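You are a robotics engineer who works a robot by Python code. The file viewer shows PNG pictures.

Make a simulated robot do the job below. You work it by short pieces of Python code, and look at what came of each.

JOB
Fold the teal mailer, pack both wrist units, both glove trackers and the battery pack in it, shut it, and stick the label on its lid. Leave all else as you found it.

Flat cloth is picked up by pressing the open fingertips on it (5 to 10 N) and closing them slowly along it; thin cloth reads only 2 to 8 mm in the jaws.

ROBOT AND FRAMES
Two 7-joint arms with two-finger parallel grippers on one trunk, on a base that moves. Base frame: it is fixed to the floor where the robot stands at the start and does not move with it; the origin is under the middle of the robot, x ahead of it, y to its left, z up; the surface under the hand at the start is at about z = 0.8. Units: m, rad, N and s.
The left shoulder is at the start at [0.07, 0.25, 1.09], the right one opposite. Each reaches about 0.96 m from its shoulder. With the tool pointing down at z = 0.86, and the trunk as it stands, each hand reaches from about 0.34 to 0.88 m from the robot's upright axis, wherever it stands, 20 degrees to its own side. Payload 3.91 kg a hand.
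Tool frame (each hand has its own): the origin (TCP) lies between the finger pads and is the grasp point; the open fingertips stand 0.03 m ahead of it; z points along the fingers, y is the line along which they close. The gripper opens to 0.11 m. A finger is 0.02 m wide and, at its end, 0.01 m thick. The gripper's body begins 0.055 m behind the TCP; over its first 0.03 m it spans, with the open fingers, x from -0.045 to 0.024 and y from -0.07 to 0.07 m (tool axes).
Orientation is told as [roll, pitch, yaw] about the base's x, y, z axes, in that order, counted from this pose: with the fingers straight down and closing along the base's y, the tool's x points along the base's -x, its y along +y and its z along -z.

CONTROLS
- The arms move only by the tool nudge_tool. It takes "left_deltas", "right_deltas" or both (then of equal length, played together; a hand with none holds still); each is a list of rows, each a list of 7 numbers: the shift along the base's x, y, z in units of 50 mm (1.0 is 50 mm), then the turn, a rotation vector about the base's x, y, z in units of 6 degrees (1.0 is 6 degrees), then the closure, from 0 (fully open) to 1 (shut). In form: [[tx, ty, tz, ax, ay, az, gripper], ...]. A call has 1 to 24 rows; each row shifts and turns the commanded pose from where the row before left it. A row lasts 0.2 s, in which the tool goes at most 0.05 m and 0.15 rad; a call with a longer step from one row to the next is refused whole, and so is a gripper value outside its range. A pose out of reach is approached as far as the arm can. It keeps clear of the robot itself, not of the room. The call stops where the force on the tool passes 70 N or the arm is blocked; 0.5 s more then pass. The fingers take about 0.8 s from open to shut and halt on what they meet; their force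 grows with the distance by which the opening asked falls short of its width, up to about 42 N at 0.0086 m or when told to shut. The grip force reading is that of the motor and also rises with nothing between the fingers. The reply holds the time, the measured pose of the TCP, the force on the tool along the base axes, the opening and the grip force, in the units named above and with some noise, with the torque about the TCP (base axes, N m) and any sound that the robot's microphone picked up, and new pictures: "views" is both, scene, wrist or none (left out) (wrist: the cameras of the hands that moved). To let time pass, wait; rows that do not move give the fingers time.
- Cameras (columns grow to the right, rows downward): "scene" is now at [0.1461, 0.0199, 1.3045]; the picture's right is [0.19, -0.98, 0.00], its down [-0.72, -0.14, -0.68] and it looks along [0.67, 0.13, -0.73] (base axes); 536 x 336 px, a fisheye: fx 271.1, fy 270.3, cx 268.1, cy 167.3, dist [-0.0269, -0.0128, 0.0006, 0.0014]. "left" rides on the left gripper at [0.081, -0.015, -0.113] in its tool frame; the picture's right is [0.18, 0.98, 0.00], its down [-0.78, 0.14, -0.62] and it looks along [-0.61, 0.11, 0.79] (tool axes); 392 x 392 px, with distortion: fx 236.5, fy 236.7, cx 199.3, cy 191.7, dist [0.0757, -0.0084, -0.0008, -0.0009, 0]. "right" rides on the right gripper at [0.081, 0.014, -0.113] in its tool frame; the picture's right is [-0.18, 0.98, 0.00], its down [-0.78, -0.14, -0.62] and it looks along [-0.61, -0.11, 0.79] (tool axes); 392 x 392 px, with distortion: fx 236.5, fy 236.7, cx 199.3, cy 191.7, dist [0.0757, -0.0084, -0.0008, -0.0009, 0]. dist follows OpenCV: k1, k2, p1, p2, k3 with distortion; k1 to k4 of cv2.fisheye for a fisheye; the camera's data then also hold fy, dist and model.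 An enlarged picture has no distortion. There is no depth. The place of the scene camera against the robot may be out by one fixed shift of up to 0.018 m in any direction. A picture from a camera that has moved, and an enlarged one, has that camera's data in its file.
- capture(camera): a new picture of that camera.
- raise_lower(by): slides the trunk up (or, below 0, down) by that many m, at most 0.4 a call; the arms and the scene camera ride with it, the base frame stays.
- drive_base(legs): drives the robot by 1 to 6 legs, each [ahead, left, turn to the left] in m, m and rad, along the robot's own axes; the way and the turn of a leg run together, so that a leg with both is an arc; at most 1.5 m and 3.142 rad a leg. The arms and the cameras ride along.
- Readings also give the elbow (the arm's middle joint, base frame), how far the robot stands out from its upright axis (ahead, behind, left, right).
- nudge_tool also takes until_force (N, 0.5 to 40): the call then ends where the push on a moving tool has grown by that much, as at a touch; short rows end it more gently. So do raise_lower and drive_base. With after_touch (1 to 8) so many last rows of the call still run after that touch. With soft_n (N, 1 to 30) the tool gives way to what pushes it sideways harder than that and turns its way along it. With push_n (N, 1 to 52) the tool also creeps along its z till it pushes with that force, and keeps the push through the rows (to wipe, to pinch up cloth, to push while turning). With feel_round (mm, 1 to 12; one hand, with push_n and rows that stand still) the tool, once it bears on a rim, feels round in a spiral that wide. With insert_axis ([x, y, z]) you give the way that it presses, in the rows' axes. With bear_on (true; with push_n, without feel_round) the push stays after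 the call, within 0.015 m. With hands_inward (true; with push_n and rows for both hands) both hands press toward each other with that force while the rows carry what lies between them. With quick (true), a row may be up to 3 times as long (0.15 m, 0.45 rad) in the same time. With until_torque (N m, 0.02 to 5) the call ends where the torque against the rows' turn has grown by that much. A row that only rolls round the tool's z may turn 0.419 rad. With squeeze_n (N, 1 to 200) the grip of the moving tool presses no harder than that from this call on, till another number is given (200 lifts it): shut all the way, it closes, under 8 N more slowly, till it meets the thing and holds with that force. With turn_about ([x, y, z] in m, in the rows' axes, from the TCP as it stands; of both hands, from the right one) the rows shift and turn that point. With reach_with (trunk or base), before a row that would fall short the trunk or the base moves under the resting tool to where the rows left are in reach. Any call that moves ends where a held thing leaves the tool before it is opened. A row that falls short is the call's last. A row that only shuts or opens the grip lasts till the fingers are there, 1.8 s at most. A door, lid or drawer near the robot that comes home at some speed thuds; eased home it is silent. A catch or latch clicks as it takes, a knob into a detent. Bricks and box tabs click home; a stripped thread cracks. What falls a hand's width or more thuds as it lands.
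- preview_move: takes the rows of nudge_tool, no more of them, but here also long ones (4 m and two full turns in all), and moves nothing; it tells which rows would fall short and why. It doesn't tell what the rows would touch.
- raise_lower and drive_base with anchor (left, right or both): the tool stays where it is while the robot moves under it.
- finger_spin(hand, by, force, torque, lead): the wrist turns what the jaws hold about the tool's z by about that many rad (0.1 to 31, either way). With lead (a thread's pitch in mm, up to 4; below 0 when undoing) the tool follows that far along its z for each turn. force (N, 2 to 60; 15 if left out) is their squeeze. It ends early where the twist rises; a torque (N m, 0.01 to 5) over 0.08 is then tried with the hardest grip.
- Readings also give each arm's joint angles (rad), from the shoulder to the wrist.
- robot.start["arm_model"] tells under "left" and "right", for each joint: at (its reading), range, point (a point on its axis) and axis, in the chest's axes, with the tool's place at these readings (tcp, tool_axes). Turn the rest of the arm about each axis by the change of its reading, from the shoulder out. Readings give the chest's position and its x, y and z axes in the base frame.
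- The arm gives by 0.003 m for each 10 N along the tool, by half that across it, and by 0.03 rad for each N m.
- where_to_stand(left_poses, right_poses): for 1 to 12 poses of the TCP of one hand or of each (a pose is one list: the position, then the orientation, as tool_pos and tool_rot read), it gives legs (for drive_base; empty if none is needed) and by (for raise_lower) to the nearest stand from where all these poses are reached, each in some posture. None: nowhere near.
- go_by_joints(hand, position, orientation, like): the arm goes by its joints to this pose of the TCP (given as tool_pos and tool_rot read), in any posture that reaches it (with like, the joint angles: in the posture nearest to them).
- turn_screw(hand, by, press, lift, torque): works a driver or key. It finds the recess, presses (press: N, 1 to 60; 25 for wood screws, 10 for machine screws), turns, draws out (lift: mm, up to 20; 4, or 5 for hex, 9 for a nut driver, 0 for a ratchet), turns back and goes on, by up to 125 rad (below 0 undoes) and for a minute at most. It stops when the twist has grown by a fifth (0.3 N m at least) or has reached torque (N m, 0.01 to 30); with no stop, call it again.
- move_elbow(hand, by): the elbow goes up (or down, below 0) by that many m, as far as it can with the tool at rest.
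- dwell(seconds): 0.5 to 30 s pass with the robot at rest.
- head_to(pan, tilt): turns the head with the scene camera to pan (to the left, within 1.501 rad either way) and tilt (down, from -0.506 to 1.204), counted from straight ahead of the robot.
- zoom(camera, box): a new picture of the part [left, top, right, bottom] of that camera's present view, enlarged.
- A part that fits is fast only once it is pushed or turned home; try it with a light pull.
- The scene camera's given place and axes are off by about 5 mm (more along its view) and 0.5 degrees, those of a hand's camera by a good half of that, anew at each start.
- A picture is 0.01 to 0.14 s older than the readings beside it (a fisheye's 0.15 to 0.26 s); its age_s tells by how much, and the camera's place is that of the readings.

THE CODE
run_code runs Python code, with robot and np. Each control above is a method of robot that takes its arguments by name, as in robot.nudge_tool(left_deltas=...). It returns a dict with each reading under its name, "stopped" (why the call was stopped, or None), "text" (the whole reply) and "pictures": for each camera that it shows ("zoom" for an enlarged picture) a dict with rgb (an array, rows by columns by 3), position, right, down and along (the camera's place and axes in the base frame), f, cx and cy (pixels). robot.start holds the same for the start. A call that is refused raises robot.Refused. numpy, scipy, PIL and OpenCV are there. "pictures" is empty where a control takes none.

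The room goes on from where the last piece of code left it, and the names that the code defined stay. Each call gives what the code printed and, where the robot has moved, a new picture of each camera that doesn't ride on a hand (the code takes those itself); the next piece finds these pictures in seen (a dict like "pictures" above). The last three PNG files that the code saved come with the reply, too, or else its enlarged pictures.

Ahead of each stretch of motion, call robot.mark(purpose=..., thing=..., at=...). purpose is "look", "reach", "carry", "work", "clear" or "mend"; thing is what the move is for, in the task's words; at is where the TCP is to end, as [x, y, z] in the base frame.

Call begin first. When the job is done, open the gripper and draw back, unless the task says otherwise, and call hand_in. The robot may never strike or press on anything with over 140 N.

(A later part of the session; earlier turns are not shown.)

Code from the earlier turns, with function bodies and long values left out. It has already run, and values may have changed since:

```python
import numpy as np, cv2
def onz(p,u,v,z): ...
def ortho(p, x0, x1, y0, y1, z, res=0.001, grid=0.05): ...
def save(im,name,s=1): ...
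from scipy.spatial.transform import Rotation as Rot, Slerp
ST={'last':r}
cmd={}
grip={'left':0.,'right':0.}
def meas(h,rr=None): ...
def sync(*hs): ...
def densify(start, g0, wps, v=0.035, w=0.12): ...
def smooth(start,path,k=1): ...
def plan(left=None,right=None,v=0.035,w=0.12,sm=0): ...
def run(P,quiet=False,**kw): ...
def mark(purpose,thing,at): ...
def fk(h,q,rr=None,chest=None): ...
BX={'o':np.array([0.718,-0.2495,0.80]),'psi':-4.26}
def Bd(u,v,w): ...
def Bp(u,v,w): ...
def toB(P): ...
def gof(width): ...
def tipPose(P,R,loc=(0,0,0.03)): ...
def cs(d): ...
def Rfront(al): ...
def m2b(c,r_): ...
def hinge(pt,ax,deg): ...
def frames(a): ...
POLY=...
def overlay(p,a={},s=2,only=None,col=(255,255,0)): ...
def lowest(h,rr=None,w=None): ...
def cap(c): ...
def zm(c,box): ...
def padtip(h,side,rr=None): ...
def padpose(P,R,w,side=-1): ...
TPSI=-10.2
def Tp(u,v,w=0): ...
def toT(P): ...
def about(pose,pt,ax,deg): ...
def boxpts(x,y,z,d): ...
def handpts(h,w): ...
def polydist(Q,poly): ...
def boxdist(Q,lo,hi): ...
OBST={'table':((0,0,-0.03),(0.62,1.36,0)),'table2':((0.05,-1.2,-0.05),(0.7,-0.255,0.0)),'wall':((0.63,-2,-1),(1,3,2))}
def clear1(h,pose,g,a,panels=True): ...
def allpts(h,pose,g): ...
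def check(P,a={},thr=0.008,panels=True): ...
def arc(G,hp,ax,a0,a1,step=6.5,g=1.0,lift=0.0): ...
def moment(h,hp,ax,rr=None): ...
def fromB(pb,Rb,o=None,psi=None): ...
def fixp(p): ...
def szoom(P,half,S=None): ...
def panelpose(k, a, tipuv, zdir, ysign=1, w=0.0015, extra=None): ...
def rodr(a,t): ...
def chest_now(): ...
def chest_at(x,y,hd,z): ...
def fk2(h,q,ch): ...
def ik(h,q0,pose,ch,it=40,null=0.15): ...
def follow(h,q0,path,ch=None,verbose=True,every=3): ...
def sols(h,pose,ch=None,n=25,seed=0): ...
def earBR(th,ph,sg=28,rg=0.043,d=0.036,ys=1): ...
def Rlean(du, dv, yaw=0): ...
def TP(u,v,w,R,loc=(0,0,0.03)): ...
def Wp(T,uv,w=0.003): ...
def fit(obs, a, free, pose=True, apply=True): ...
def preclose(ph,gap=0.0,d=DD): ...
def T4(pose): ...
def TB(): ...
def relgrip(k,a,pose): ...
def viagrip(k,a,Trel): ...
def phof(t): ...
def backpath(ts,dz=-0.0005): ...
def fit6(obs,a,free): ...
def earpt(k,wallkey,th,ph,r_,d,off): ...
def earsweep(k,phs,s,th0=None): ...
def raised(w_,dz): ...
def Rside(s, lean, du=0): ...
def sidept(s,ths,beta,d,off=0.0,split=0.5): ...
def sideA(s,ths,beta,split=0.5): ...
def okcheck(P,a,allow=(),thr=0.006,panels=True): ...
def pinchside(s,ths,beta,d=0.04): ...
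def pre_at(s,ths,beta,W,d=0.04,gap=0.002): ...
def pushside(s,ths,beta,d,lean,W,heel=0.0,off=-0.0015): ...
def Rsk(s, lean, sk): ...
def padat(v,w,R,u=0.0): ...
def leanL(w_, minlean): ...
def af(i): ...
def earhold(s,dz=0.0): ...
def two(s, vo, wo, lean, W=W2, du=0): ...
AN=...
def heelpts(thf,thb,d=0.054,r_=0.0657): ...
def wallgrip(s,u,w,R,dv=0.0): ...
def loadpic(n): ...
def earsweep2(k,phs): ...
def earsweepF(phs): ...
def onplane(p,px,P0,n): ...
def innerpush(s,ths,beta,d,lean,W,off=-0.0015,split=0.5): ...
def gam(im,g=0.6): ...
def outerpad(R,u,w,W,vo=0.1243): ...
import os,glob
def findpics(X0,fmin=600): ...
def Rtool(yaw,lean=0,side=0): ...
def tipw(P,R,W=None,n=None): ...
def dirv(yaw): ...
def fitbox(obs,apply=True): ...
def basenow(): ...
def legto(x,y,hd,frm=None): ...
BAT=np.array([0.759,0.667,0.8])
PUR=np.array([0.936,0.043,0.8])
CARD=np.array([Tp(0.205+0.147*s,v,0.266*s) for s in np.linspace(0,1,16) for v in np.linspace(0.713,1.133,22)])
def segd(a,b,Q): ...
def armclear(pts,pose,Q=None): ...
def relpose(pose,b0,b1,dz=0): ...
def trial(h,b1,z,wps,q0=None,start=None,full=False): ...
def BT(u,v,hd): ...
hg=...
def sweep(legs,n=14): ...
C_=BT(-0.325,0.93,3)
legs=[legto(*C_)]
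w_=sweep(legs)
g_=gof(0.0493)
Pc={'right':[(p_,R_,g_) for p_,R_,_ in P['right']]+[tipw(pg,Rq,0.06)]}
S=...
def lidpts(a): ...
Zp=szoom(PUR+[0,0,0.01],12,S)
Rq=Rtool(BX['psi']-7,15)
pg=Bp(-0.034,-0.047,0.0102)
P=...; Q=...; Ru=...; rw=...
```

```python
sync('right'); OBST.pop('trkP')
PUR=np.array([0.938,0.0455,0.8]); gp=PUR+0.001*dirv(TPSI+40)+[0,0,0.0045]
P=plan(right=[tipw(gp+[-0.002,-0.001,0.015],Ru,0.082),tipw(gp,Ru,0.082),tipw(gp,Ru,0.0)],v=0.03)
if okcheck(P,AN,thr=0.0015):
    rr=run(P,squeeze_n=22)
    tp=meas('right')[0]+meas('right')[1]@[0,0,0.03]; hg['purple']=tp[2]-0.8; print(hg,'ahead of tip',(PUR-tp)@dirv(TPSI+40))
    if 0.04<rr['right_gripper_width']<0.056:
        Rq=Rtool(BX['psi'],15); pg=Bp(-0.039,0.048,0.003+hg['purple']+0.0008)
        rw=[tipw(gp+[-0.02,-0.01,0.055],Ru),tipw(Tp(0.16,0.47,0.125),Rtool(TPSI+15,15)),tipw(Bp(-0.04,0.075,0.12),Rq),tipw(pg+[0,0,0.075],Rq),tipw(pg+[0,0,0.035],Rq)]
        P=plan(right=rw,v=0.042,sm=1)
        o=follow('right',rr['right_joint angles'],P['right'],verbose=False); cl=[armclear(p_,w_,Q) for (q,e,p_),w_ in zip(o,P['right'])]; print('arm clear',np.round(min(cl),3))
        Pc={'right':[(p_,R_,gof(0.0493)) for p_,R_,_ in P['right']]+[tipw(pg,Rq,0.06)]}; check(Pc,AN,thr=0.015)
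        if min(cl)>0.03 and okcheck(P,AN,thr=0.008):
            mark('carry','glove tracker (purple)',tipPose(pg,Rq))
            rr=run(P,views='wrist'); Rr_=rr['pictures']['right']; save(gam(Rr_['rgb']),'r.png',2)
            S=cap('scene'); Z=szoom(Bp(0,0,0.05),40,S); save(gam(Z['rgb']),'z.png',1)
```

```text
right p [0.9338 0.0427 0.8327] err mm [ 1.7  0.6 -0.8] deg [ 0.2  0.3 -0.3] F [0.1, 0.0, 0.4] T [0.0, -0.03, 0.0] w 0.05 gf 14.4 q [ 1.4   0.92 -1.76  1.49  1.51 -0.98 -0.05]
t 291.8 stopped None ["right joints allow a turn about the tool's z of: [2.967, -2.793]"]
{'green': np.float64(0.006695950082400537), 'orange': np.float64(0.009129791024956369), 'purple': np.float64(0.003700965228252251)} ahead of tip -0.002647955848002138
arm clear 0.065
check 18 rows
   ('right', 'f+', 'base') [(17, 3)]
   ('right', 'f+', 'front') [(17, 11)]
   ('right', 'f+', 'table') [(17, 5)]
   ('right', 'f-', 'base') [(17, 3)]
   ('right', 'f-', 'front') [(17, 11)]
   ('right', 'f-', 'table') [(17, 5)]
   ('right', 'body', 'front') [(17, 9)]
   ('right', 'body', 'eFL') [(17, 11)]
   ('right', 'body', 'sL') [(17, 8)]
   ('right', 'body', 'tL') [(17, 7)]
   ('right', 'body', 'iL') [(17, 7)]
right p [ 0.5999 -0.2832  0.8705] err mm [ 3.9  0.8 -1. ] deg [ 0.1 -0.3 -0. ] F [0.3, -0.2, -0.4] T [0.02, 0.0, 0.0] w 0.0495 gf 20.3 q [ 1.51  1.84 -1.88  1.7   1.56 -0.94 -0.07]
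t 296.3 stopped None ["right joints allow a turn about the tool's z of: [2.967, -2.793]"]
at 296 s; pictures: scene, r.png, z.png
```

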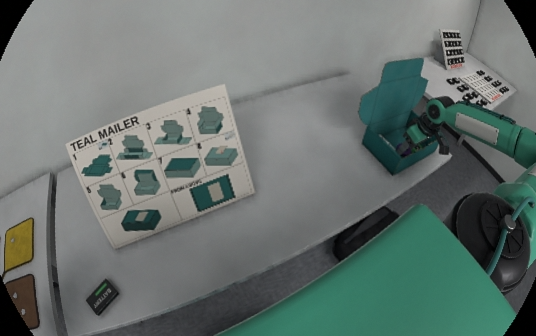

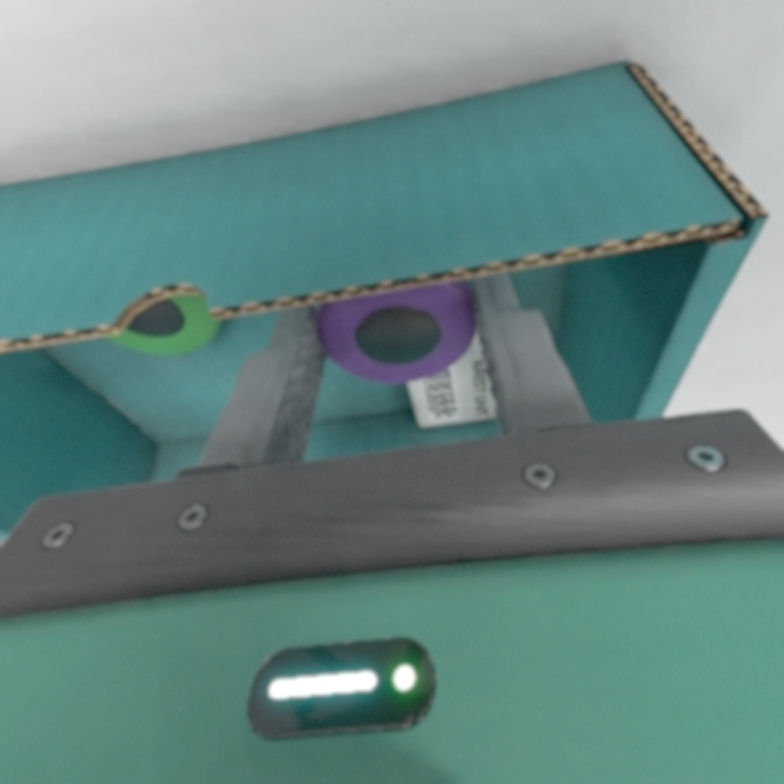

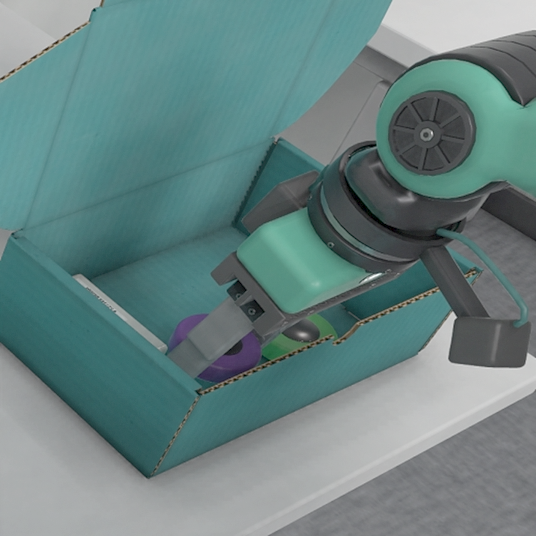

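```python
sync('right')
pg=Bp(-0.037,0.048,0.003+hg['purple']+0.0008)
P=plan(right=[tipw(pg+[0,0,0.012],Rq),tipw(pg,Rq),tipw(pg,Rq)],v=0.03)
if okcheck(P,AN,thr=0.002):
    rr=run(P); print('tip',np.round(toB(meas('right')[0]+meas('right')[1]@[0,0,0.03]),4))
    Rb=Rtool(107,10); gb=BAT-0.008*dirv(107)
    rw=[tipw(pg,Rq,0.061,2),tipw(Bp(-0.038,0.048,0.07),Rq,0.061),tipw(Bp(-0.038,0.07,0.125),Rq,0.065),tipw(Tp(0.135,0.55,0.125),Rtool(25,9),0.08),tipw(Tp(0.135,0.85,0.115),Rtool(68,9),0.085),tipw(Tp(0.085,1.13,0.085),Rtool(103,10),0.085),tipw(gb-0.008*dirv(107)+[0,0,0.045],Rb,0.085)]
    PR=densify(cmd['right'],grip['right'],rw,0.047,0.14); PR=PR[:2]+smooth(PR[1][:2],PR[2:],1); P={'right':PR}
    o=follow('right',rr['right_joint angles'],PR,verbose=False); cl=[armclear(p_,w_,Q) for (q,e,p_),w_ in zip(o,PR)]; print(len(PR),'arm clear',np.round(cl,3),'q4max',max(q[3] for q,e,p_ in o),'q2min',min(q[1] for q,e,p_ in o),'err',max(e for q,e,p_ in o))
    check(P,AN,thr=0.012)
    if min(cl)>0.03 and okcheck(P,AN,thr=0.002):
        mark('reach','battery pack',tipPose(gb+[0,0,0.004],Rb))
        rr=run(P,views='wrist'); Rr_=rr['pictures']['right']; save(Rr_['rgb'],'r.png',2)
        save(ortho(Rr_,0.68,0.845,0.58,0.745,0.814,0.0003,0.02),'a.png',1)
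        S=cap('scene'); Z=szoom(Bp(0,0,0.05),40,S); save(gam(Z['rgb']),'z.png',1)
```

```text
right p [ 0.595  -0.2858  0.8371] err mm [-2.9 -1.5  0.6] deg [0.  0.3 0. ] F [0.5, -0.5, 0.6] T [0.05, -0.04, 0.03] w 0.0495 gf 20.2 q [ 1.52  1.81 -1.98  1.66  1.56 -0.86 -0.08]
t 297.3 stopped None ["right joints allow a turn about the tool's z of: [2.967, -2.793]"]
tip [-0.0398  0.046   0.0081]
29 arm clear [0.108 0.108 0.105 0.099 0.097 0.098 0.09  0.089 0.086 0.088 0.101 0.122
 0.15  0.184 0.163 0.146 0.138 0.135 0.132 0.131 0.132 0.135 0.137 0.139
 0.142 0.134 0.134 0.136 0.128] q4max 2.2773526547465393 q2min -0.1584384103294299 err 2.3487709840217127e-05
check 29 rows
   ('right', 'f+', 'base') [(0, 3), (1, 3)]
   ('right', 'f+', 'table') [(0, 5), (1, 5)]
   ('right', 'f-', 'base') [(0, 3), (1, 3)]
   ('right', 'f-', 'table') [(0, 5), (1, 5)]
   ('right', 'body', 'front') [(0, 8), (1, 8)]
   ('right', 'body', 'eFL') [(0, 10), (1, 10)]
   ('right', 'body', 'sL') [(0, 7), (1, 7)]
   ('right', 'body', 'tL') [(0, 6), (1, 6)]
   ('right', 'body', 'iL') [(0, 7), (1, 7)]
right p [0.7621 0.6469 0.8744] err mm [-3.1  0.2 -0.1] deg [-0.2  0.1 -0.4] F [-0.5, -0.1, 0.2] T [0.03, -0.01, 0.0] w 0.085 gf 0.0 q [ 1.4  -0.16 -1.73  1.5   1.46 -1.26 -0.31]
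t 305.3 stopped None ["right joints allow a turn about the tool's z of: [3.316, -2.618]"]
at 305 s; pictures: scene, r.png, a.png, z.png
```

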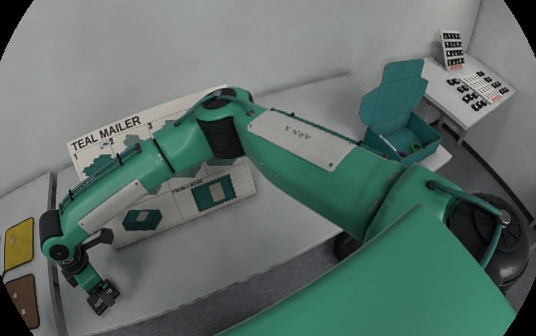

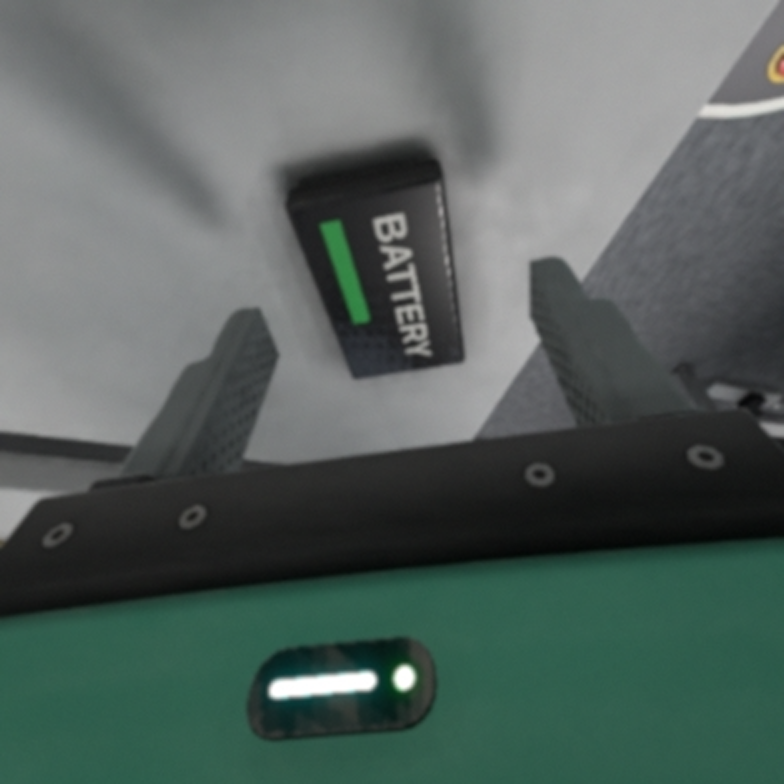

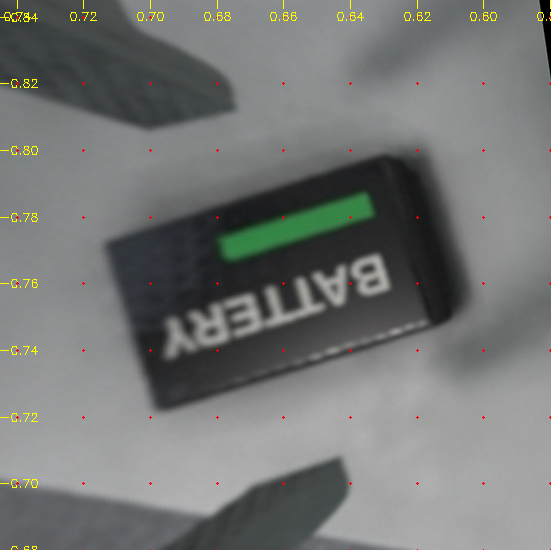

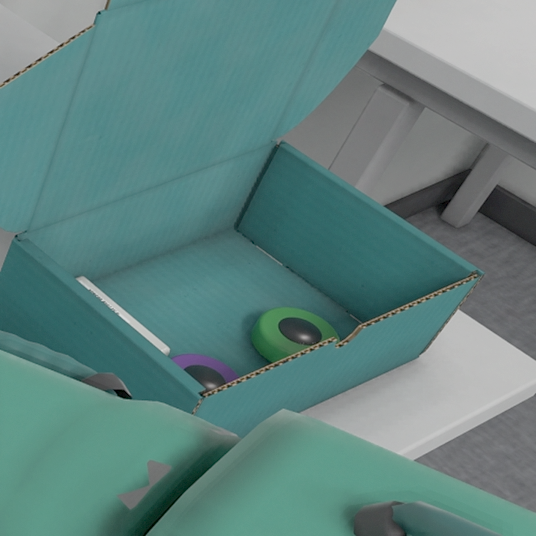

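```python
def hsync(*hs,k=0.5):
    for h in hs or ('left','right'):
        p_,R_=meas(h); rv=Rot.from_matrix(R_@cmd[h][1].T).as_rotvec(); cmd[h]=(cmd[h][0]+k*(p_-cmd[h][0]),Rot.from_rotvec(k*rv).as_matrix()@cmd[h][1])
def tipnow(h): return meas(h)[0]+meas(h)[1]@[0,0,0.03]
print('green',np.round(toB(onz(Z,301,330,0.8195)),4),'purple',np.round(toB(onz(Z,204,378,0.8195)),4))
hsync('right')
BAT=np.array([0.760,0.666,0.8]); gb=BAT-0.008*dirv(107)+[0,0,0.004]
P=plan(right=[tipw(gb+[0,-0.002,0.015],Rb,0.085),tipw(gb,Rb,0.085),tipw(gb,Rb,0.0)],v=0.03)
if okcheck(P,AN,thr=0.0015):
    rr=run(P,squeeze_n=22)
    tp=tipnow('right'); hg['bat']=tp[2]-0.8; ahead=(BAT-tp)@dirv(107); print(hg,'ahead of tip',ahead)
    if 0.045<rr['right_gripper_width']<0.058:
        Rq=Rtool(BX['psi'],10); pg=Bp(0.029-ahead,-0.002,0.003+hg['bat']+0.0008)
        rw=[tipw(gb+[0,-0.02,0.06],Rb),tipw(Tp(0.135,0.85,0.125),Rtool(68,10)),tipw(Tp(0.14,0.52,0.13),Rtool(22,10)),tipw(Bp(0.005,0.05,0.125),Rq),tipw(pg+Bd(-0.008,0,0.08),Rq),tipw(pg+Bd(-0.003,0,0.035),Rq)]
        P=plan(right=rw,v=0.047,w=0.13,sm=1)
        o=follow('right',rr['right_joint angles'],P['right'],verbose=False); cl=[armclear(p_,w_,Q) for (q,e,p_),w_ in zip(o,P['right'])]; print('arm clear',np.round(cl,3))
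        Pc={'right':[(p_,R_,gof(0.053)) for p_,R_,_ in P['right']]+[tipw(pg,Rq,0.06)]}; check(Pc,AN,thr=0.015)
        if min(cl)>0.015 and okcheck(P,AN,thr=0.008):
            mark('carry','battery pack',tipPose(pg,Rq))
            rr=run(P,views='wrist'); Rr_=rr['pictures']['right']; save(gam(Rr_['rgb']),'r.png',2)
            S=cap('scene'); Z=szoom(Bp(0,0,0.05),40,S); save(gam(Z['rgb']),'z.png',1)
```

```text
green [-0.0336 -0.0474  0.0195] purple [-0.0369  0.0464  0.0195]
right p [0.7638 0.655  0.8312] err mm [-0.1  1.6 -2.3] deg [0.1 0.  0.2] F [0.2, -0.1, 0.4] T [0.0, 0.03, -0.01] w 0.0 gf 24.3 q [ 1.33 -0.18 -1.77  1.43  1.41 -1.22 -0.35]
t 309.6 stopped None ["right joints allow a turn about the tool's z of: [3.491, -2.618]"]
{'green': np.float64(0.006695950082400537), 'orange': np.float64(0.009129791024956369), 'purple': np.float64(0.003700965228252251), 'bat': np.float64(0.0016687093977159062)} ahead of tip 0.006348079870929714
at 310 s; pictures: scene
```

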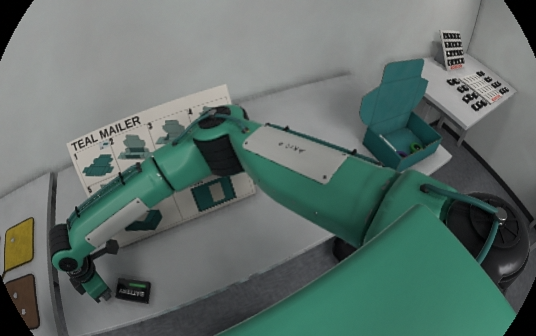

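```python
print(rr['text'])
S=cap('scene'); Zb2=fixp(zm('scene',[70,245,160,335])); save(gam(Zb2['rgb']),'z.png',2)
Rr_=cap('right'); save(gam(Rr_['rgb']),'r.png',2)
save(ortho(Zb2,0.66,0.88,0.48,0.72,0.814,0.0003,0.02),'a.png',1)
```

```text
time: 309.6
left_tool_pos: [0.6931, 0.9185, 0.9942]
left_tool_rot: [-0.002, -0.106, 0.108]
left_ft_force: [0.0, -0.9, -1.1]
left_wrist_torque: [0.01, 0.02, 0.04]
left_gripper_width: 0.0475
left_gripper_force: 19.0
left_joint angles: [1.417, 1.885, -1.461, 2.361, 1.508, -1.428, 0.709]
left_elbow: [0.3524, 1.104, 1.2072]
right_tool_pos: [0.7638, 0.655, 0.8312]
right_tool_rot: [0.0, -0.177, 1.871]
right_ft_force: [0.2, -0.1, 0.4]
right_wrist_torque: [0.0, 0.03, -0.01]
right_gripper_width: 0.0
right_gripper_force: 24.3
right_joint angles: [1.33, -0.182, -1.772, 1.429, 1.412, -1.218, -0.347]
right_elbow: [0.738, 0.2559, 1.0924]
right joints allow a turn about the tool's z of: [3.491, -2.618]
trunk travel left (down, up): [-0.624, 0.316]
robot x, y, heading: [0.3099, 0.4706, -0.113]
stands out: [0.52, 0.29, 0.711, 0.316]
chest position: [0.3162, 0.4701, 1.1892]
chest axes: [[0.9933, -0.1154, -0.0026], [0.1153, 0.9933, -0.0026], [0.0029, 0.0023, 1.0]]
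head pan, tilt: [-0.55, 0.848]
at 310 s; pictures: z.png, r.png, a.png
```

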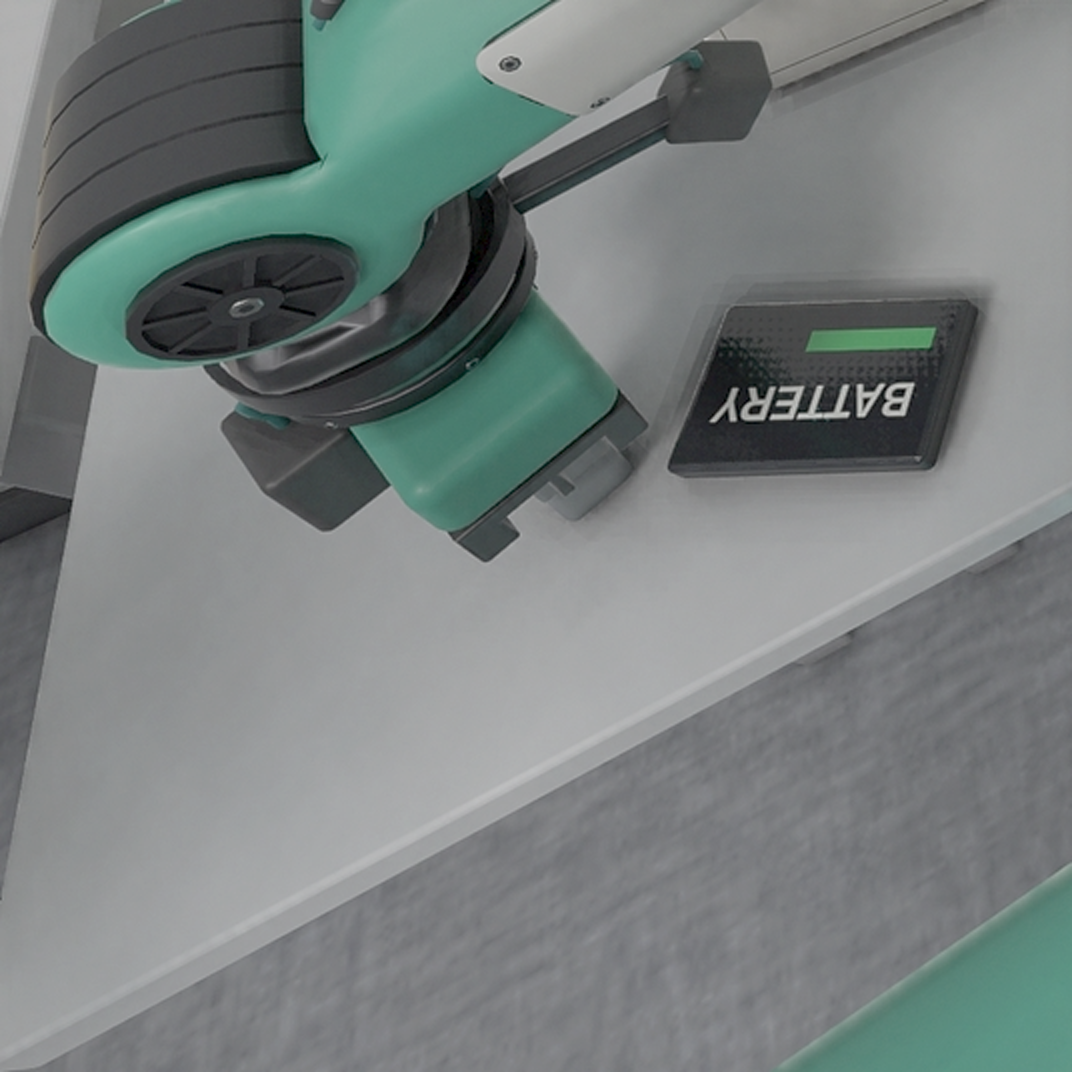

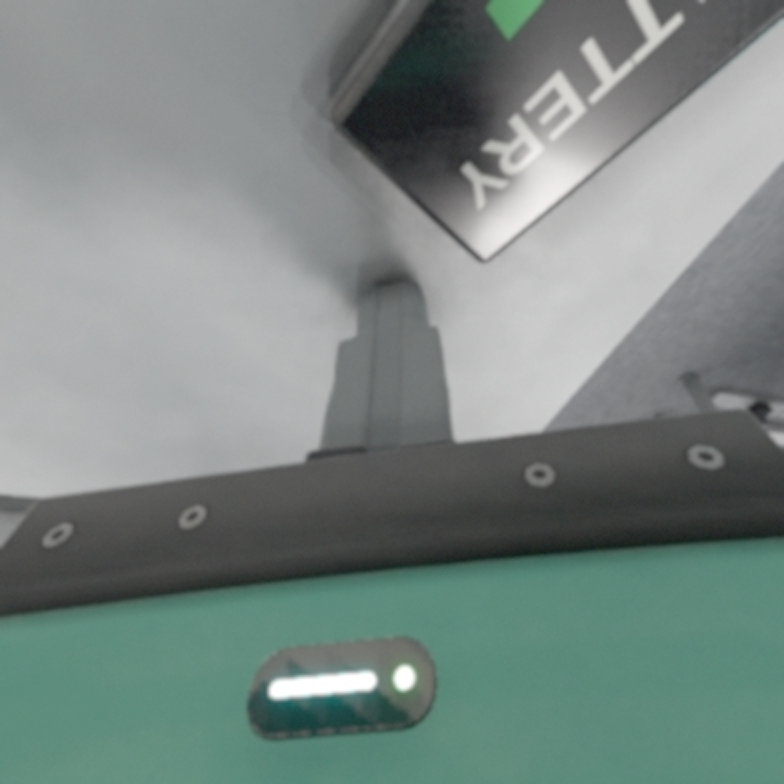

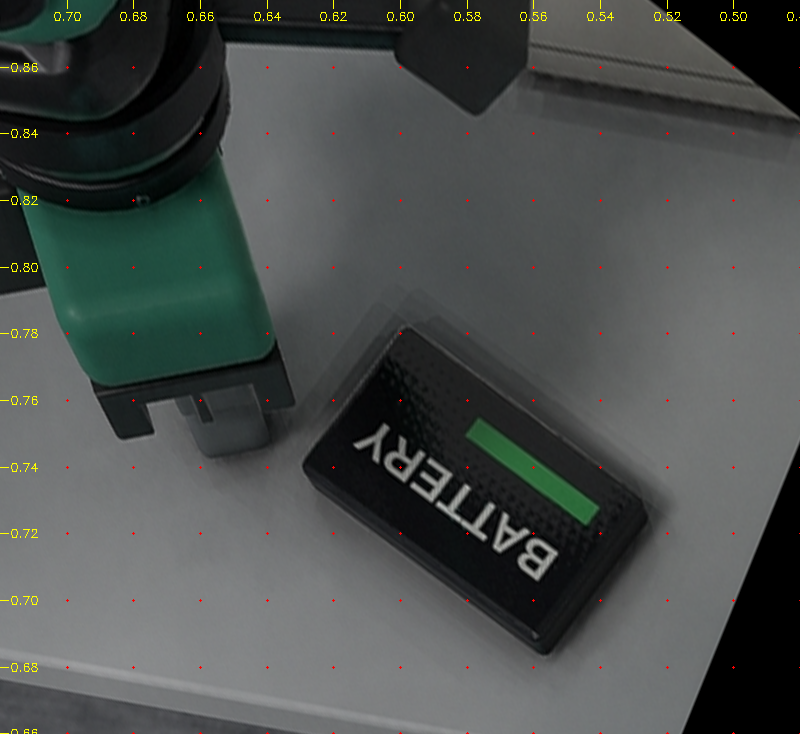

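```python
c4=np.array([onz(Zb2,x/2,y/2,0.814) for x,y in ((722,303),(970,299),(922,466),(667,466))]); print(np.round(c4,4))
BAT=np.r_[c4.mean(0)[:2],0.8]; d=(c4[0]+c4[3]-c4[1]-c4[2]); BATyaw=float(np.degrees(np.arctan2(d[1],d[0]))); print(BAT,BATyaw,np.round(toT(BAT),3))
hsync('right')
Rb=Rtool(BATyaw,6); gb=BAT-0.005*dirv(BATyaw)
rw=[tipw(tipnow('right')+[0,-0.005,0.04],Rtool(100,9),0.03),tipw(gb+[0.004,0.02,0.055],Rtool(BATyaw+10,7),0.08),tipw(gb+[0,0,0.04],Rb,0.08)]
P=plan(right=rw,v=0.035,w=0.13,sm=1)
o=follow('right',rr['right_joint angles'],P['right'],verbose=False); cl=[armclear(p_,w_,Q) for (q,e,p_),w_ in zip(o,P['right'])]; print('arm clear',np.round(cl,3))
if min(cl)>0.04 and okcheck(P,AN,thr=0.008):
    mark('mend','battery pack',tipPose(gb+[0,0,0.005],Rb))
    rr=run(P,views='wrist'); Rr_=rr['pictures']['right']; save(Rr_['rgb'],'r.png',2)
    save(ortho(Rr_,0.66,0.82,0.50,0.66,0.814,0.0003,0.02),'a.png',1)
```

```text
[[0.7851 0.6    0.814 ]
 [0.7294 0.5266 0.814 ]
 [0.6858 0.5591 0.814 ]
 [0.7408 0.6292 0.814 ]]
[0.73527652 0.57873356 0.8       ] 52.34863829057025 [0.071 1.112 0.   ]
arm clear [0.122 0.13  0.135 0.138 0.136 0.135 0.133 0.132 0.131 0.129]
right p [0.7306 0.5699 0.87  ] err mm [ 0.3 -2.4  0.2] deg [-0.2  0.1 -0.4] F [0.6, -0.3, -1.3] T [-0.02, -0.03, 0.0] w 0.0795 gf 0.0 q [ 1.4  -0.01 -1.77  1.78  1.29 -1.35  0.82]
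t 311.9 stopped None ["right joints allow a turn about the tool's z of: [2.618, -3.84]"]
at 312 s; pictures: scene, r.png, a.png
```

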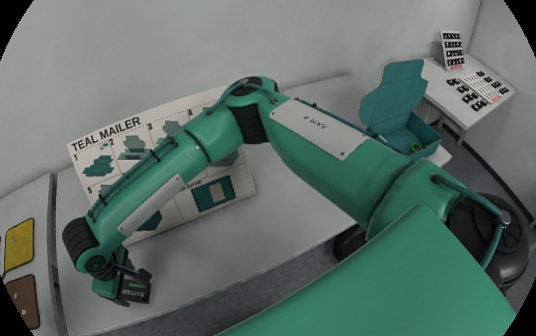

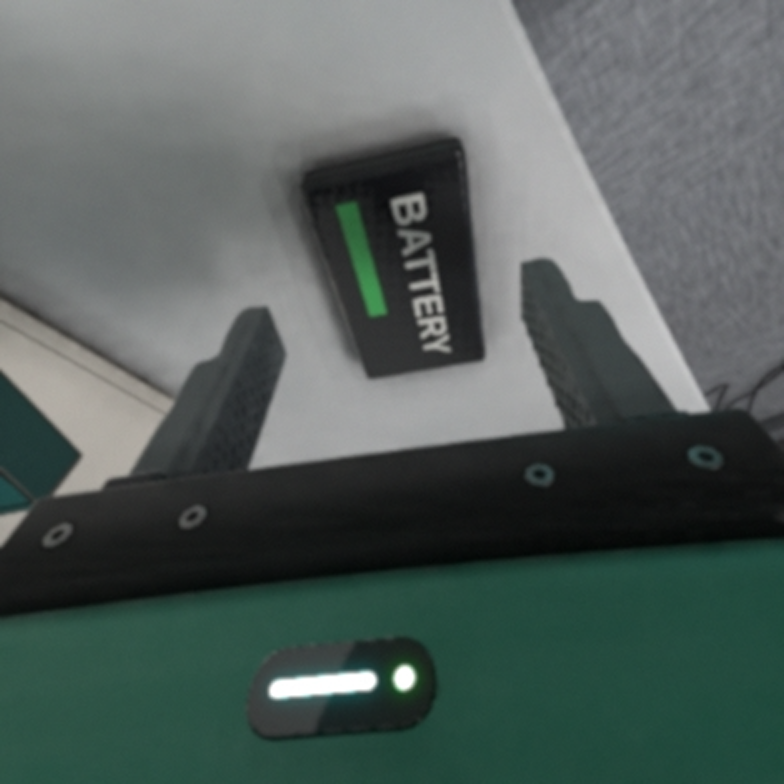

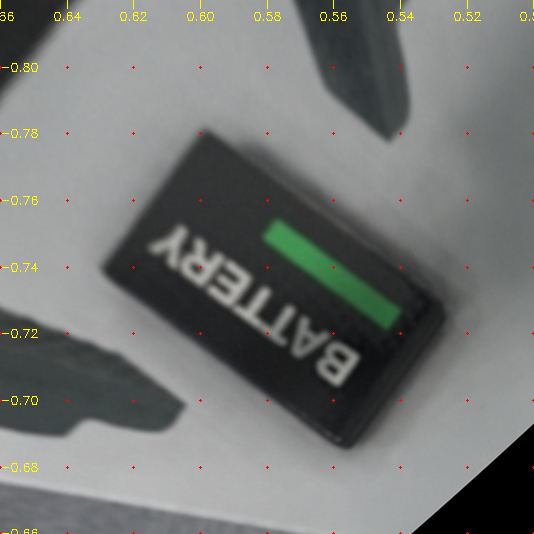

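```python
hsync('right')
BAT=np.array([0.735,0.5793,0.8]); BATyaw=53; Rb=Rtool(BATyaw,6); gb=BAT-0.004*dirv(BATyaw)+[0,0,0.0048]
P=plan(right=[tipw(gb+[0,0,0.015],Rb,0.075),tipw(gb,Rb,0.07)],v=0.03)
if okcheck(P,AN,thr=0.0015):
    rr=run(P,views='wrist'); Rr_=rr['pictures']['right']; save(Rr_['rgb'],'r.png',2)
    tp=tipnow('right'); print('tip',np.round(tp,4))
    hsv=cv2.cvtColor(Rr_['rgb'],cv2.COLOR_RGB2HSV); m=(hsv[...,0]>50)&(hsv[...,0]<72)&(hsv[...,1]>100)&(hsv[...,2]>70); m[200:]=False
    yy,xx=np.nonzero(m); bar=onz(Rr_,xx.mean(),yy.mean(),0.814); print('green bar',np.round(bar,4),len(xx))
    if np.linalg.norm(bar[:2]-[0.738,0.559])<0.012 and 0.8015<tp[2]<0.8075:
        q=(cmd['right'][0],cmd['right'][1],1.0)
        rr=run({'right':[q]},squeeze_n=7,views='wrist'); save(rr['pictures']['right']['rgb'],'r2.png',2)
```

```text
right p [0.73   0.5734 0.8333] err mm [-0.7 -0.2 -1.3] deg [-0.2  0.3 -0.1] F [0.5, 0.2, 0.4] T [-0.03, -0.01, 0.0] w 0.0703 gf 0.1 q [ 1.35 -0.02 -1.81  1.74  1.24 -1.31  0.79]
t 312.9 stopped None ["right joints allow a turn about the tool's z of: [2.793, -3.84]"]
tip [0.7317 0.5758 0.8034]
green bar [0.7374 0.5601 0.814 ] 587
right p [0.7298 0.5737 0.8338] err mm [-0.9  0.1 -0.8] deg [-0.1  0.4 -0.1] F [-0.9, 0.4, 0.7] T [0.02, -0.01, 0.0] w 0.0548 gf 8.5 q [ 1.35 -0.02 -1.81  1.74  1.24 -1.31  0.79]
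t 314.8 stopped None ["right joints allow a turn about the tool's z of: [2.793, -3.84]"]
at 315 s; pictures: scene, r.png, r2.png
```

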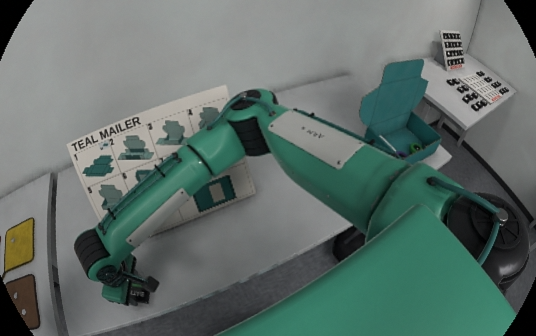

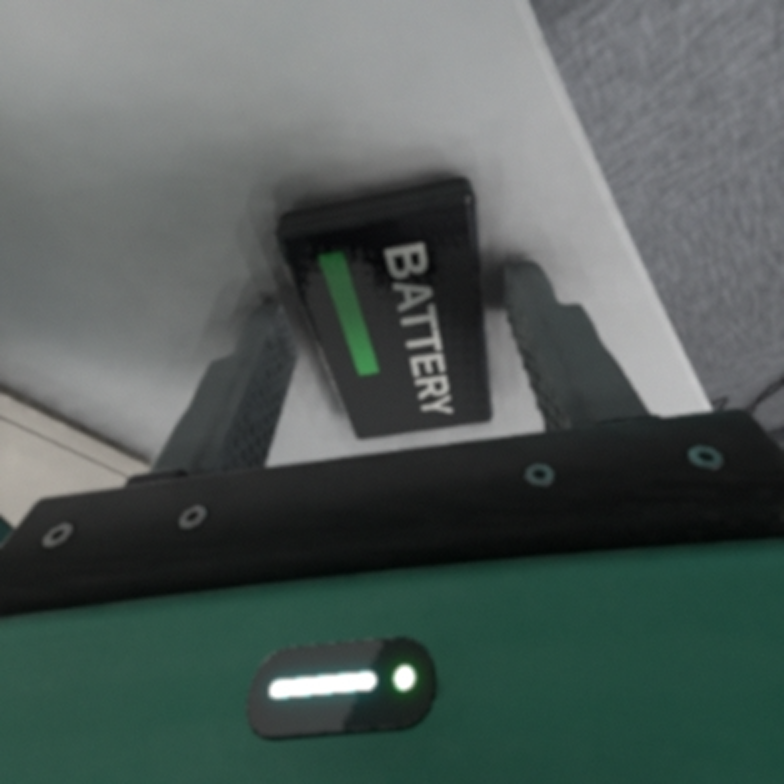

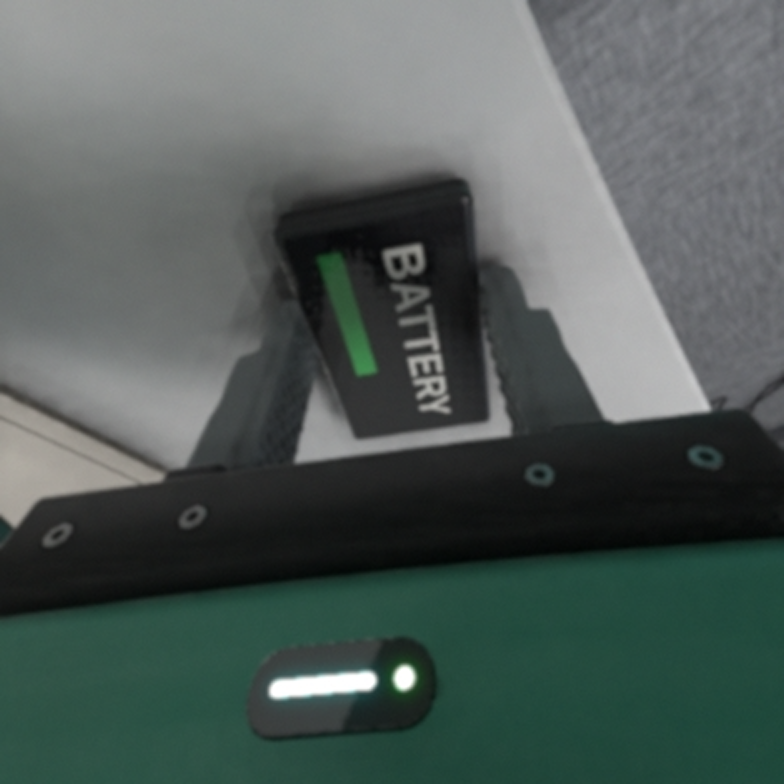

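```python
tp=tipnow('right'); hg['bat']=tp[2]-0.8; ahead=(BAT-tp)@dirv(BATyaw); print(hg['bat'],ahead)
Rq=Rtool(BX['psi'],6); pg=Bp(0.030-ahead,-0.001,0.003+hg['bat']+0.0008)
rw=[tipw(gb,Rb,None,1),tipw(gb+[0.005,-0.01,0.05],Rb,None,2),tipw(Tp(0.135,0.85,0.125),Rtool(40,6)),tipw(Tp(0.14,0.52,0.13),Rtool(12,6)),tipw(Bp(0.005,0.05,0.125),Rq),tipw(pg+Bd(-0.008,0,0.08),Rq),tipw(pg+Bd(-0.003,0,0.03),Rq)]
PR=densify(cmd['right'],1.0,rw,0.045,0.13); PR=PR[:1]+smooth(PR[0][:2],PR[1:],1); P={'right':PR}
o=follow('right',rr['right_joint angles'],P['right'],verbose=False); cl=[armclear(p_,w_,Q) for (q,e,p_),w_ in zip(o,P['right'])]; print('arm clear',np.round(cl,3))
Pc={'right':[(p_,R_,gof(0.055)) for p_,R_,_ in P['right']]+[tipw(pg,Rq,0.061)]}; check(Pc,AN,thr=0.015)
if min(cl)>0.012 and okcheck(P,AN,thr=0.008,allow=(('f+','table'),('f-','table'))):
    mark('carry','battery pack',tipPose(pg,Rq))
    rr=run(P,views='wrist',squeeze_n=20); Rr_=rr['pictures']['right']; save(gam(Rr_['rgb']),'r.png',2)
    S=cap('scene'); Z=szoom(Bp(0,0,0.05),40,S); save(gam(Z['rgb']),'z.png',2)
```

```text
0.003947133789242052 0.004636432952752204
arm clear [0.129 0.132 0.134 0.14  0.15  0.147 0.145 0.142 0.14  0.14  0.14  0.14
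 0.144 0.155 0.173 0.162 0.129 0.099 0.074 0.057 0.05  0.036 0.034 0.035
 0.031 0.021 0.02  0.02 ]
check 29 rows
   ('right', 'f+', 'table') [(0, 4), (28, 7)]
   ('right', 'f-', 'table') [(0, 4), (28, 7)]
   ('right', 'body', 'lid') [(25, 11), (26, 8), (27, 5), (28, 2)]
   ('right', 'body', 'tuck') [(25, 15), (26, 14)]
   ('right', 'f+', 'base') [(28, 5)]
   ('right', 'f-', 'base') [(28, 5)]
  BAD ('right', 'body', 'lid') [(26, 8), (27, 5)]
at 315 s; pictures: none, as the robot has not moved
```

```python
Rq=Rtool(BX['psi'],10); pg=Bp(0.030-ahead,-0.001,0.003+hg['bat']+0.0028)
rw=[tipw(gb,Rb,None,1),tipw(gb+[0.005,-0.01,0.05],Rb,None,2),tipw(Tp(0.135,0.85,0.125),Rtool(40,7)),tipw(Tp(0.14,0.52,0.13),Rtool(12,9)),tipw(Bp(0.005,0.05,0.125),Rq),tipw(pg+Bd(-0.008,0,0.08),Rq),tipw(pg+Bd(-0.003,0,0.03),Rq)]
PR=densify(cmd['right'],1.0,rw,0.045,0.13); PR=PR[:1]+smooth(PR[0][:2],PR[1:],1); P={'right':PR}
o=follow('right',rr['right_joint angles'],P['right'],verbose=False); cl=[armclear(p_,w_,Q) for (q,e,p_),w_ in zip(o,P['right'])]; print('arm clear',np.round(min(cl),3))
Pc={'right':[(p_,R_,gof(0.055)) for p_,R_,_ in P['right']]+[tipw(pg,Rq,0.061)]}; check(Pc,AN,thr=0.015)
if min(cl)>0.012 and okcheck(P,AN,thr=0.008,allow=(('f+','table'),('f-','table'))):
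    mark('carry','battery pack',tipPose(pg,Rq))
    rr=run(P,views='wrist',squeeze_n=20); Rr_=rr['pictures']['right']; save(gam(Rr_['rgb']),'r.png',2)
    S=cap('scene'); Z=szoom(Bp(0,0,0.05),40,S); save(gam(Z['rgb']),'z.png',2)
```

```text
arm clear 0.03
check 29 rows
   ('right', 'f+', 'table') [(0, 4), (28, 8)]
   ('right', 'f-', 'table') [(0, 4), (28, 8)]
   ('right', 'body', 'lid') [(27, 13), (28, 10)]
   ('right', 'f+', 'base') [(28, 6)]
   ('right', 'f-', 'base') [(28, 6)]
right p [ 0.6463 -0.3441  0.8708] err mm [-2.8  0.4  1.5] deg [-0.1  0.2  0.1] F [0.0, -0.6, -2.2] T [0.02, 0.01, -0.01] w 0.0542 gf 19.8 q [ 1.41  1.64 -1.78  1.38  1.69 -1.05 -0.21]
t 322.1 stopped None ["right joints allow a turn about the tool's z of: [3.142, -2.793]"]
at 322 s; pictures: scene, r.png, z.png
```

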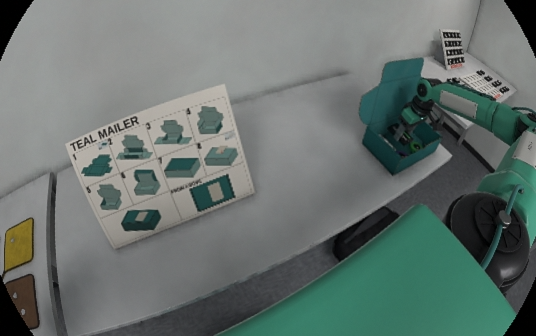

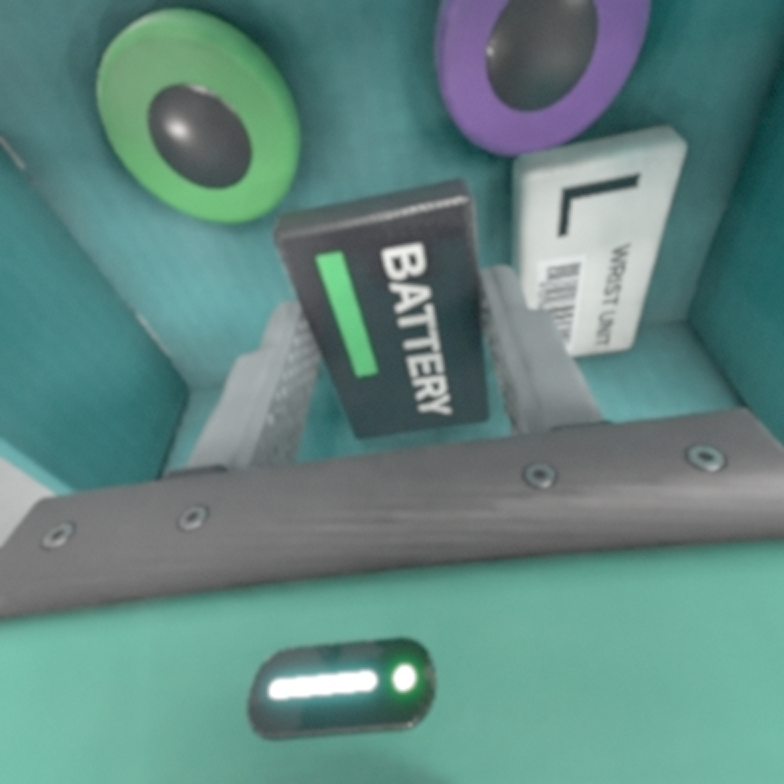

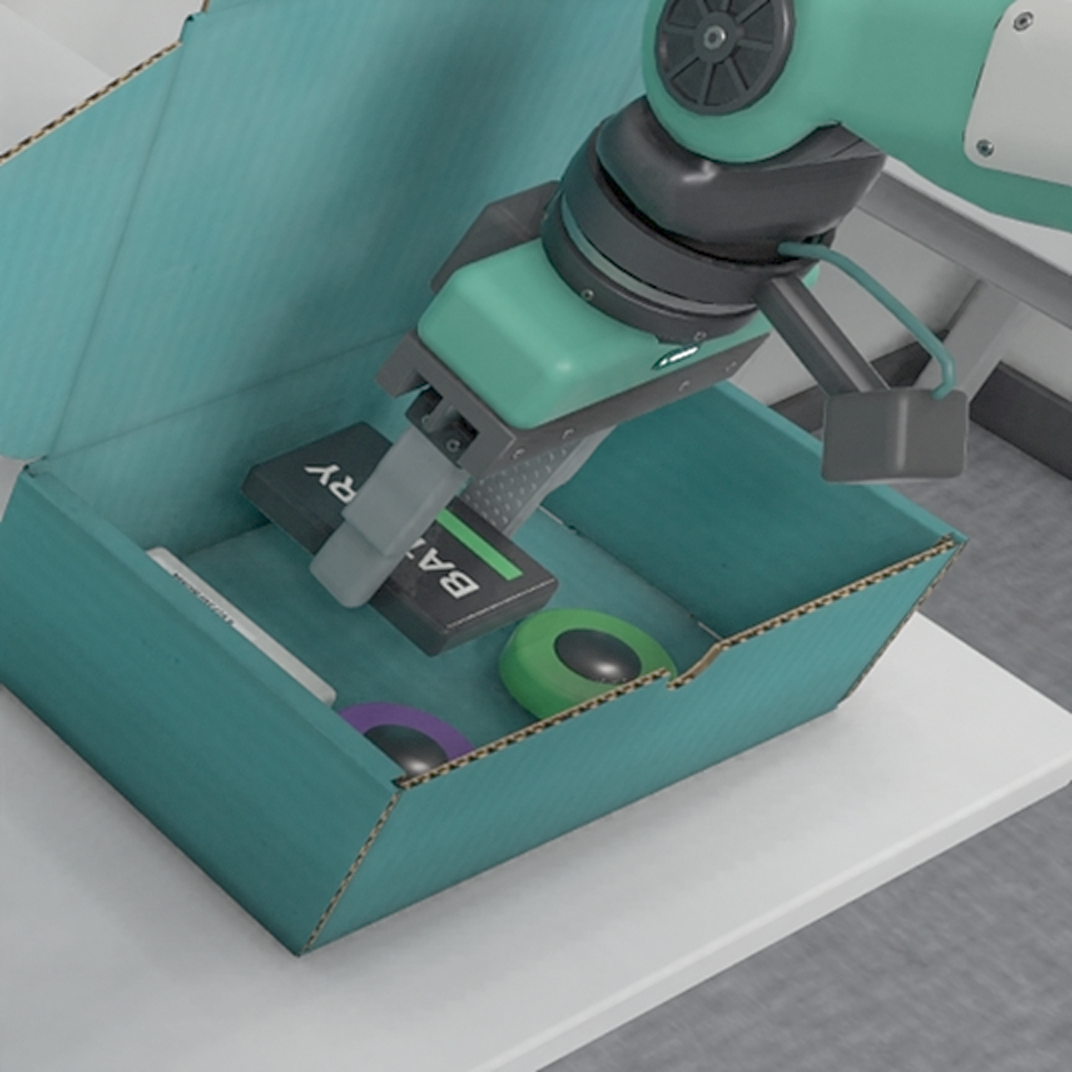

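```python
def pb(p_,x,y,w,s=2): return np.round(toB(onz(p_,x/s,y/s,0.8+w))[:2],4)
print('green',pb(Rr_,200,136,0.0185),'purple',pb(Rr_,543,42,0.0185))
print('unit L',pb(Rr_,520,170,0.019),pb(Rr_,686,143,0.019),pb(Rr_,632,349,0.019))
print('floor corners',pb(Rr_,188,388,0.003),pb(Rr_,688,322,0.003))
tb=toB(tipnow('right')); print('tip',np.round(tb,4))
h0=tb[2]-hg['bat']+0.014
print('battery',pb(Rr_,277,235,h0-0.003),pb(Rr_,470,198,h0-0.003),pb(Rr_,488,420,h0+0.003),pb(Rr_,357,437,h0+0.003))
```

```text
green [-0.039  -0.0482] purple [-0.044   0.0482]
unit L [-0.0131  0.0433] [-0.0109  0.0909] [0.0739 0.092 ]
floor corners [ 0.0752 -0.1175] [0.0785 0.1215]
tip [ 0.0194 -0.0013  0.0412]
battery [-0.0218 -0.0276] [-0.0226  0.0249] [0.0649 0.0259] [ 0.0653 -0.0263]
at 322 s; pictures: none, as the robot has not moved
```

```python
hsync('right')
pg=Bp(0.0262,-0.0015,0.003+hg['bat']+0.0025)
P=plan(right=[tipw(pg+[0,0,0.014],Rq),tipw(pg,Rq,None,2),tipw(pg,Rq)],v=0.03)
if okcheck(P,AN,thr=0.002):
    rr=run(P); print('tip',np.round(toB(tipnow('right')),4))
    if abs(rr['right_ft_force'][2])<12:
        D_=np.array([0.035,-0.222,np.radians(BX['psi'])])
        wait=relpose(tipw(Bp(-0.13,-0.24,0.24),Rtool(BX['psi']+20,10)),D_,basenow()); print(np.round(toT(wait[0]),3))
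        rw=[tipw(pg,Rq,0.0615,2),tipw(Bp(0.017,-0.0015,0.065),Rq,0.0615),tipw(Bp(-0.005,0.02,0.135),Rq,0.055),wait+(gof(0.035),)]
        PR=densify(cmd['right'],grip['right'],rw,0.042,0.12); PR=PR[:2]+smooth(PR[1][:2],PR[2:],1); P={'right':PR}
        if okcheck(P,AN,thr=0.002):
            mark('clear','battery pack',wait[0])
            rr=run(P)
            S=cap('scene'); Z=szoom(Bp(0,0,0.05),40,S); save(gam(Z['rgb']),'z.png',1)
for f in sorted(glob.glob('pics/*_scene.png'))[::-1]:
    p_=loadpic(os.path.basename(f)[:-4])
    if abs(p_['along'][1]+0.57)<0.05 and p_['position'][1]>0.6: print(f,np.round(onz(p_,505,290,0.05),2),np.round(onz(p_,470,300,0.05),2),np.round(onz(p_,485,262,0.05),2),np.round(onz(p_,520,108,0.75),2)); break
```

```text
right p [ 0.6541 -0.3454  0.8394] err mm [1.3 0.3 0.4] deg [-0.1  0.3  0.4] F [0.0, 0.4, 0.3] T [0.1, 0.07, -0.02] w 0.0542 gf 19.8 q [ 1.36  1.59 -1.81  1.33  1.73 -0.97 -0.23]
t 323.1 stopped None ["right joints allow a turn about the tool's z of: [3.142, -2.618]"]
tip [ 0.0273 -0.001   0.0098]
[0.161 0.72  0.27 ]
right p [0.7515 0.1745 1.07  ] err mm [-2.3 -2.8  0.5] deg [-0.1  0.1  0.1] F [0.0, 0.0, -0.3] T [0.0, 0.0, -0.01] w 0.0347 gf 0.2 q [ 1.66  1.04 -1.44  2.23  1.6  -1.59  0.84]
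t 328.4 stopped None ["right joints allow a turn about the tool's z of: [2.094, -3.84]"]
pics/440_scene.png [-0.74 -0.37  0.05] [-0.42 -0.19  0.05] [-0.49 -0.51  0.05] [-0.46 -1.59  0.75]
at 328 s; pictures: scene, z.png
```

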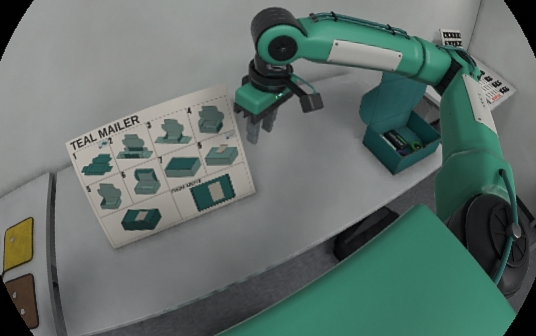

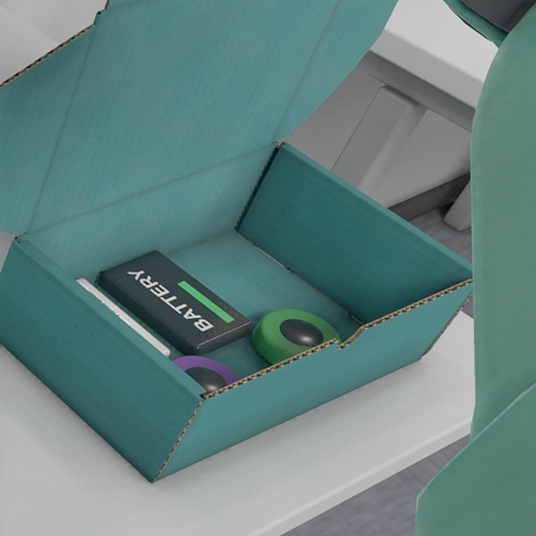

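```python
hsync()
mid=np.array([0.075,-0.02,np.radians(-10)])
l1=legto(*mid); legs=[l1,legto(*D_,frm=mid)]; print(np.round(legs,3)); w_=sweep(legs)
if w_['left'][0]>0.04 and w_['right'][0]>0.04 and w_['left arm-card']>0.05 and w_['right arm-card']>0.05 and w_['backpack']>0.03:
    mark('carry','wrist unit (orange, R)',tipPose(Bp(0.027,-0.069,0.012),Rtool(BX['psi'],8)))
    rr=robot.drive_base(legs=legs); ST['last']=rr; print(rr['stopped'],basenow(),np.round(toT(np.r_[basenow()[:2],0.8]),3))
    rr=robot.head_to(pan=0.0,tilt=0.8); ST['last']=rr; sync()
    for h in cmd: print(h,np.round(toB(cmd[h][0]),3),rr[h+'_gripper_width'])
    S=cap('scene'); Zb=szoom(Bp(0.02,0,0.13),80,S); save(gam(Zb['rgb'],0.7),'z.png',2)
    Zb1=szoom(Bp(0,0,0.05),56,S); save(gam(Zb1['rgb'],0.7),'z1.png',2)
```

```text
[[-0.162 -0.519 -0.062]
 [-0.002 -0.206 -0.021]]
end [ 0.035 -0.222 -0.196] {'backpack': 0.042, 'edge': 0.337, 'left arm-card': 0.348, 'left': (0.14, ('f-', 'cloth')), 'right arm-card': 0.192, 'right': (0.134, ('f-', 'card_5'))}
None [ 0.0349 -0.2232 -0.202 ] [-0.476  0.199  0.   ]
left [-0.28   0.489  0.194] 0.0475
right [-0.139 -0.243  0.269] 0.0347
at 335 s; pictures: scene, z.png, z1.png
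```

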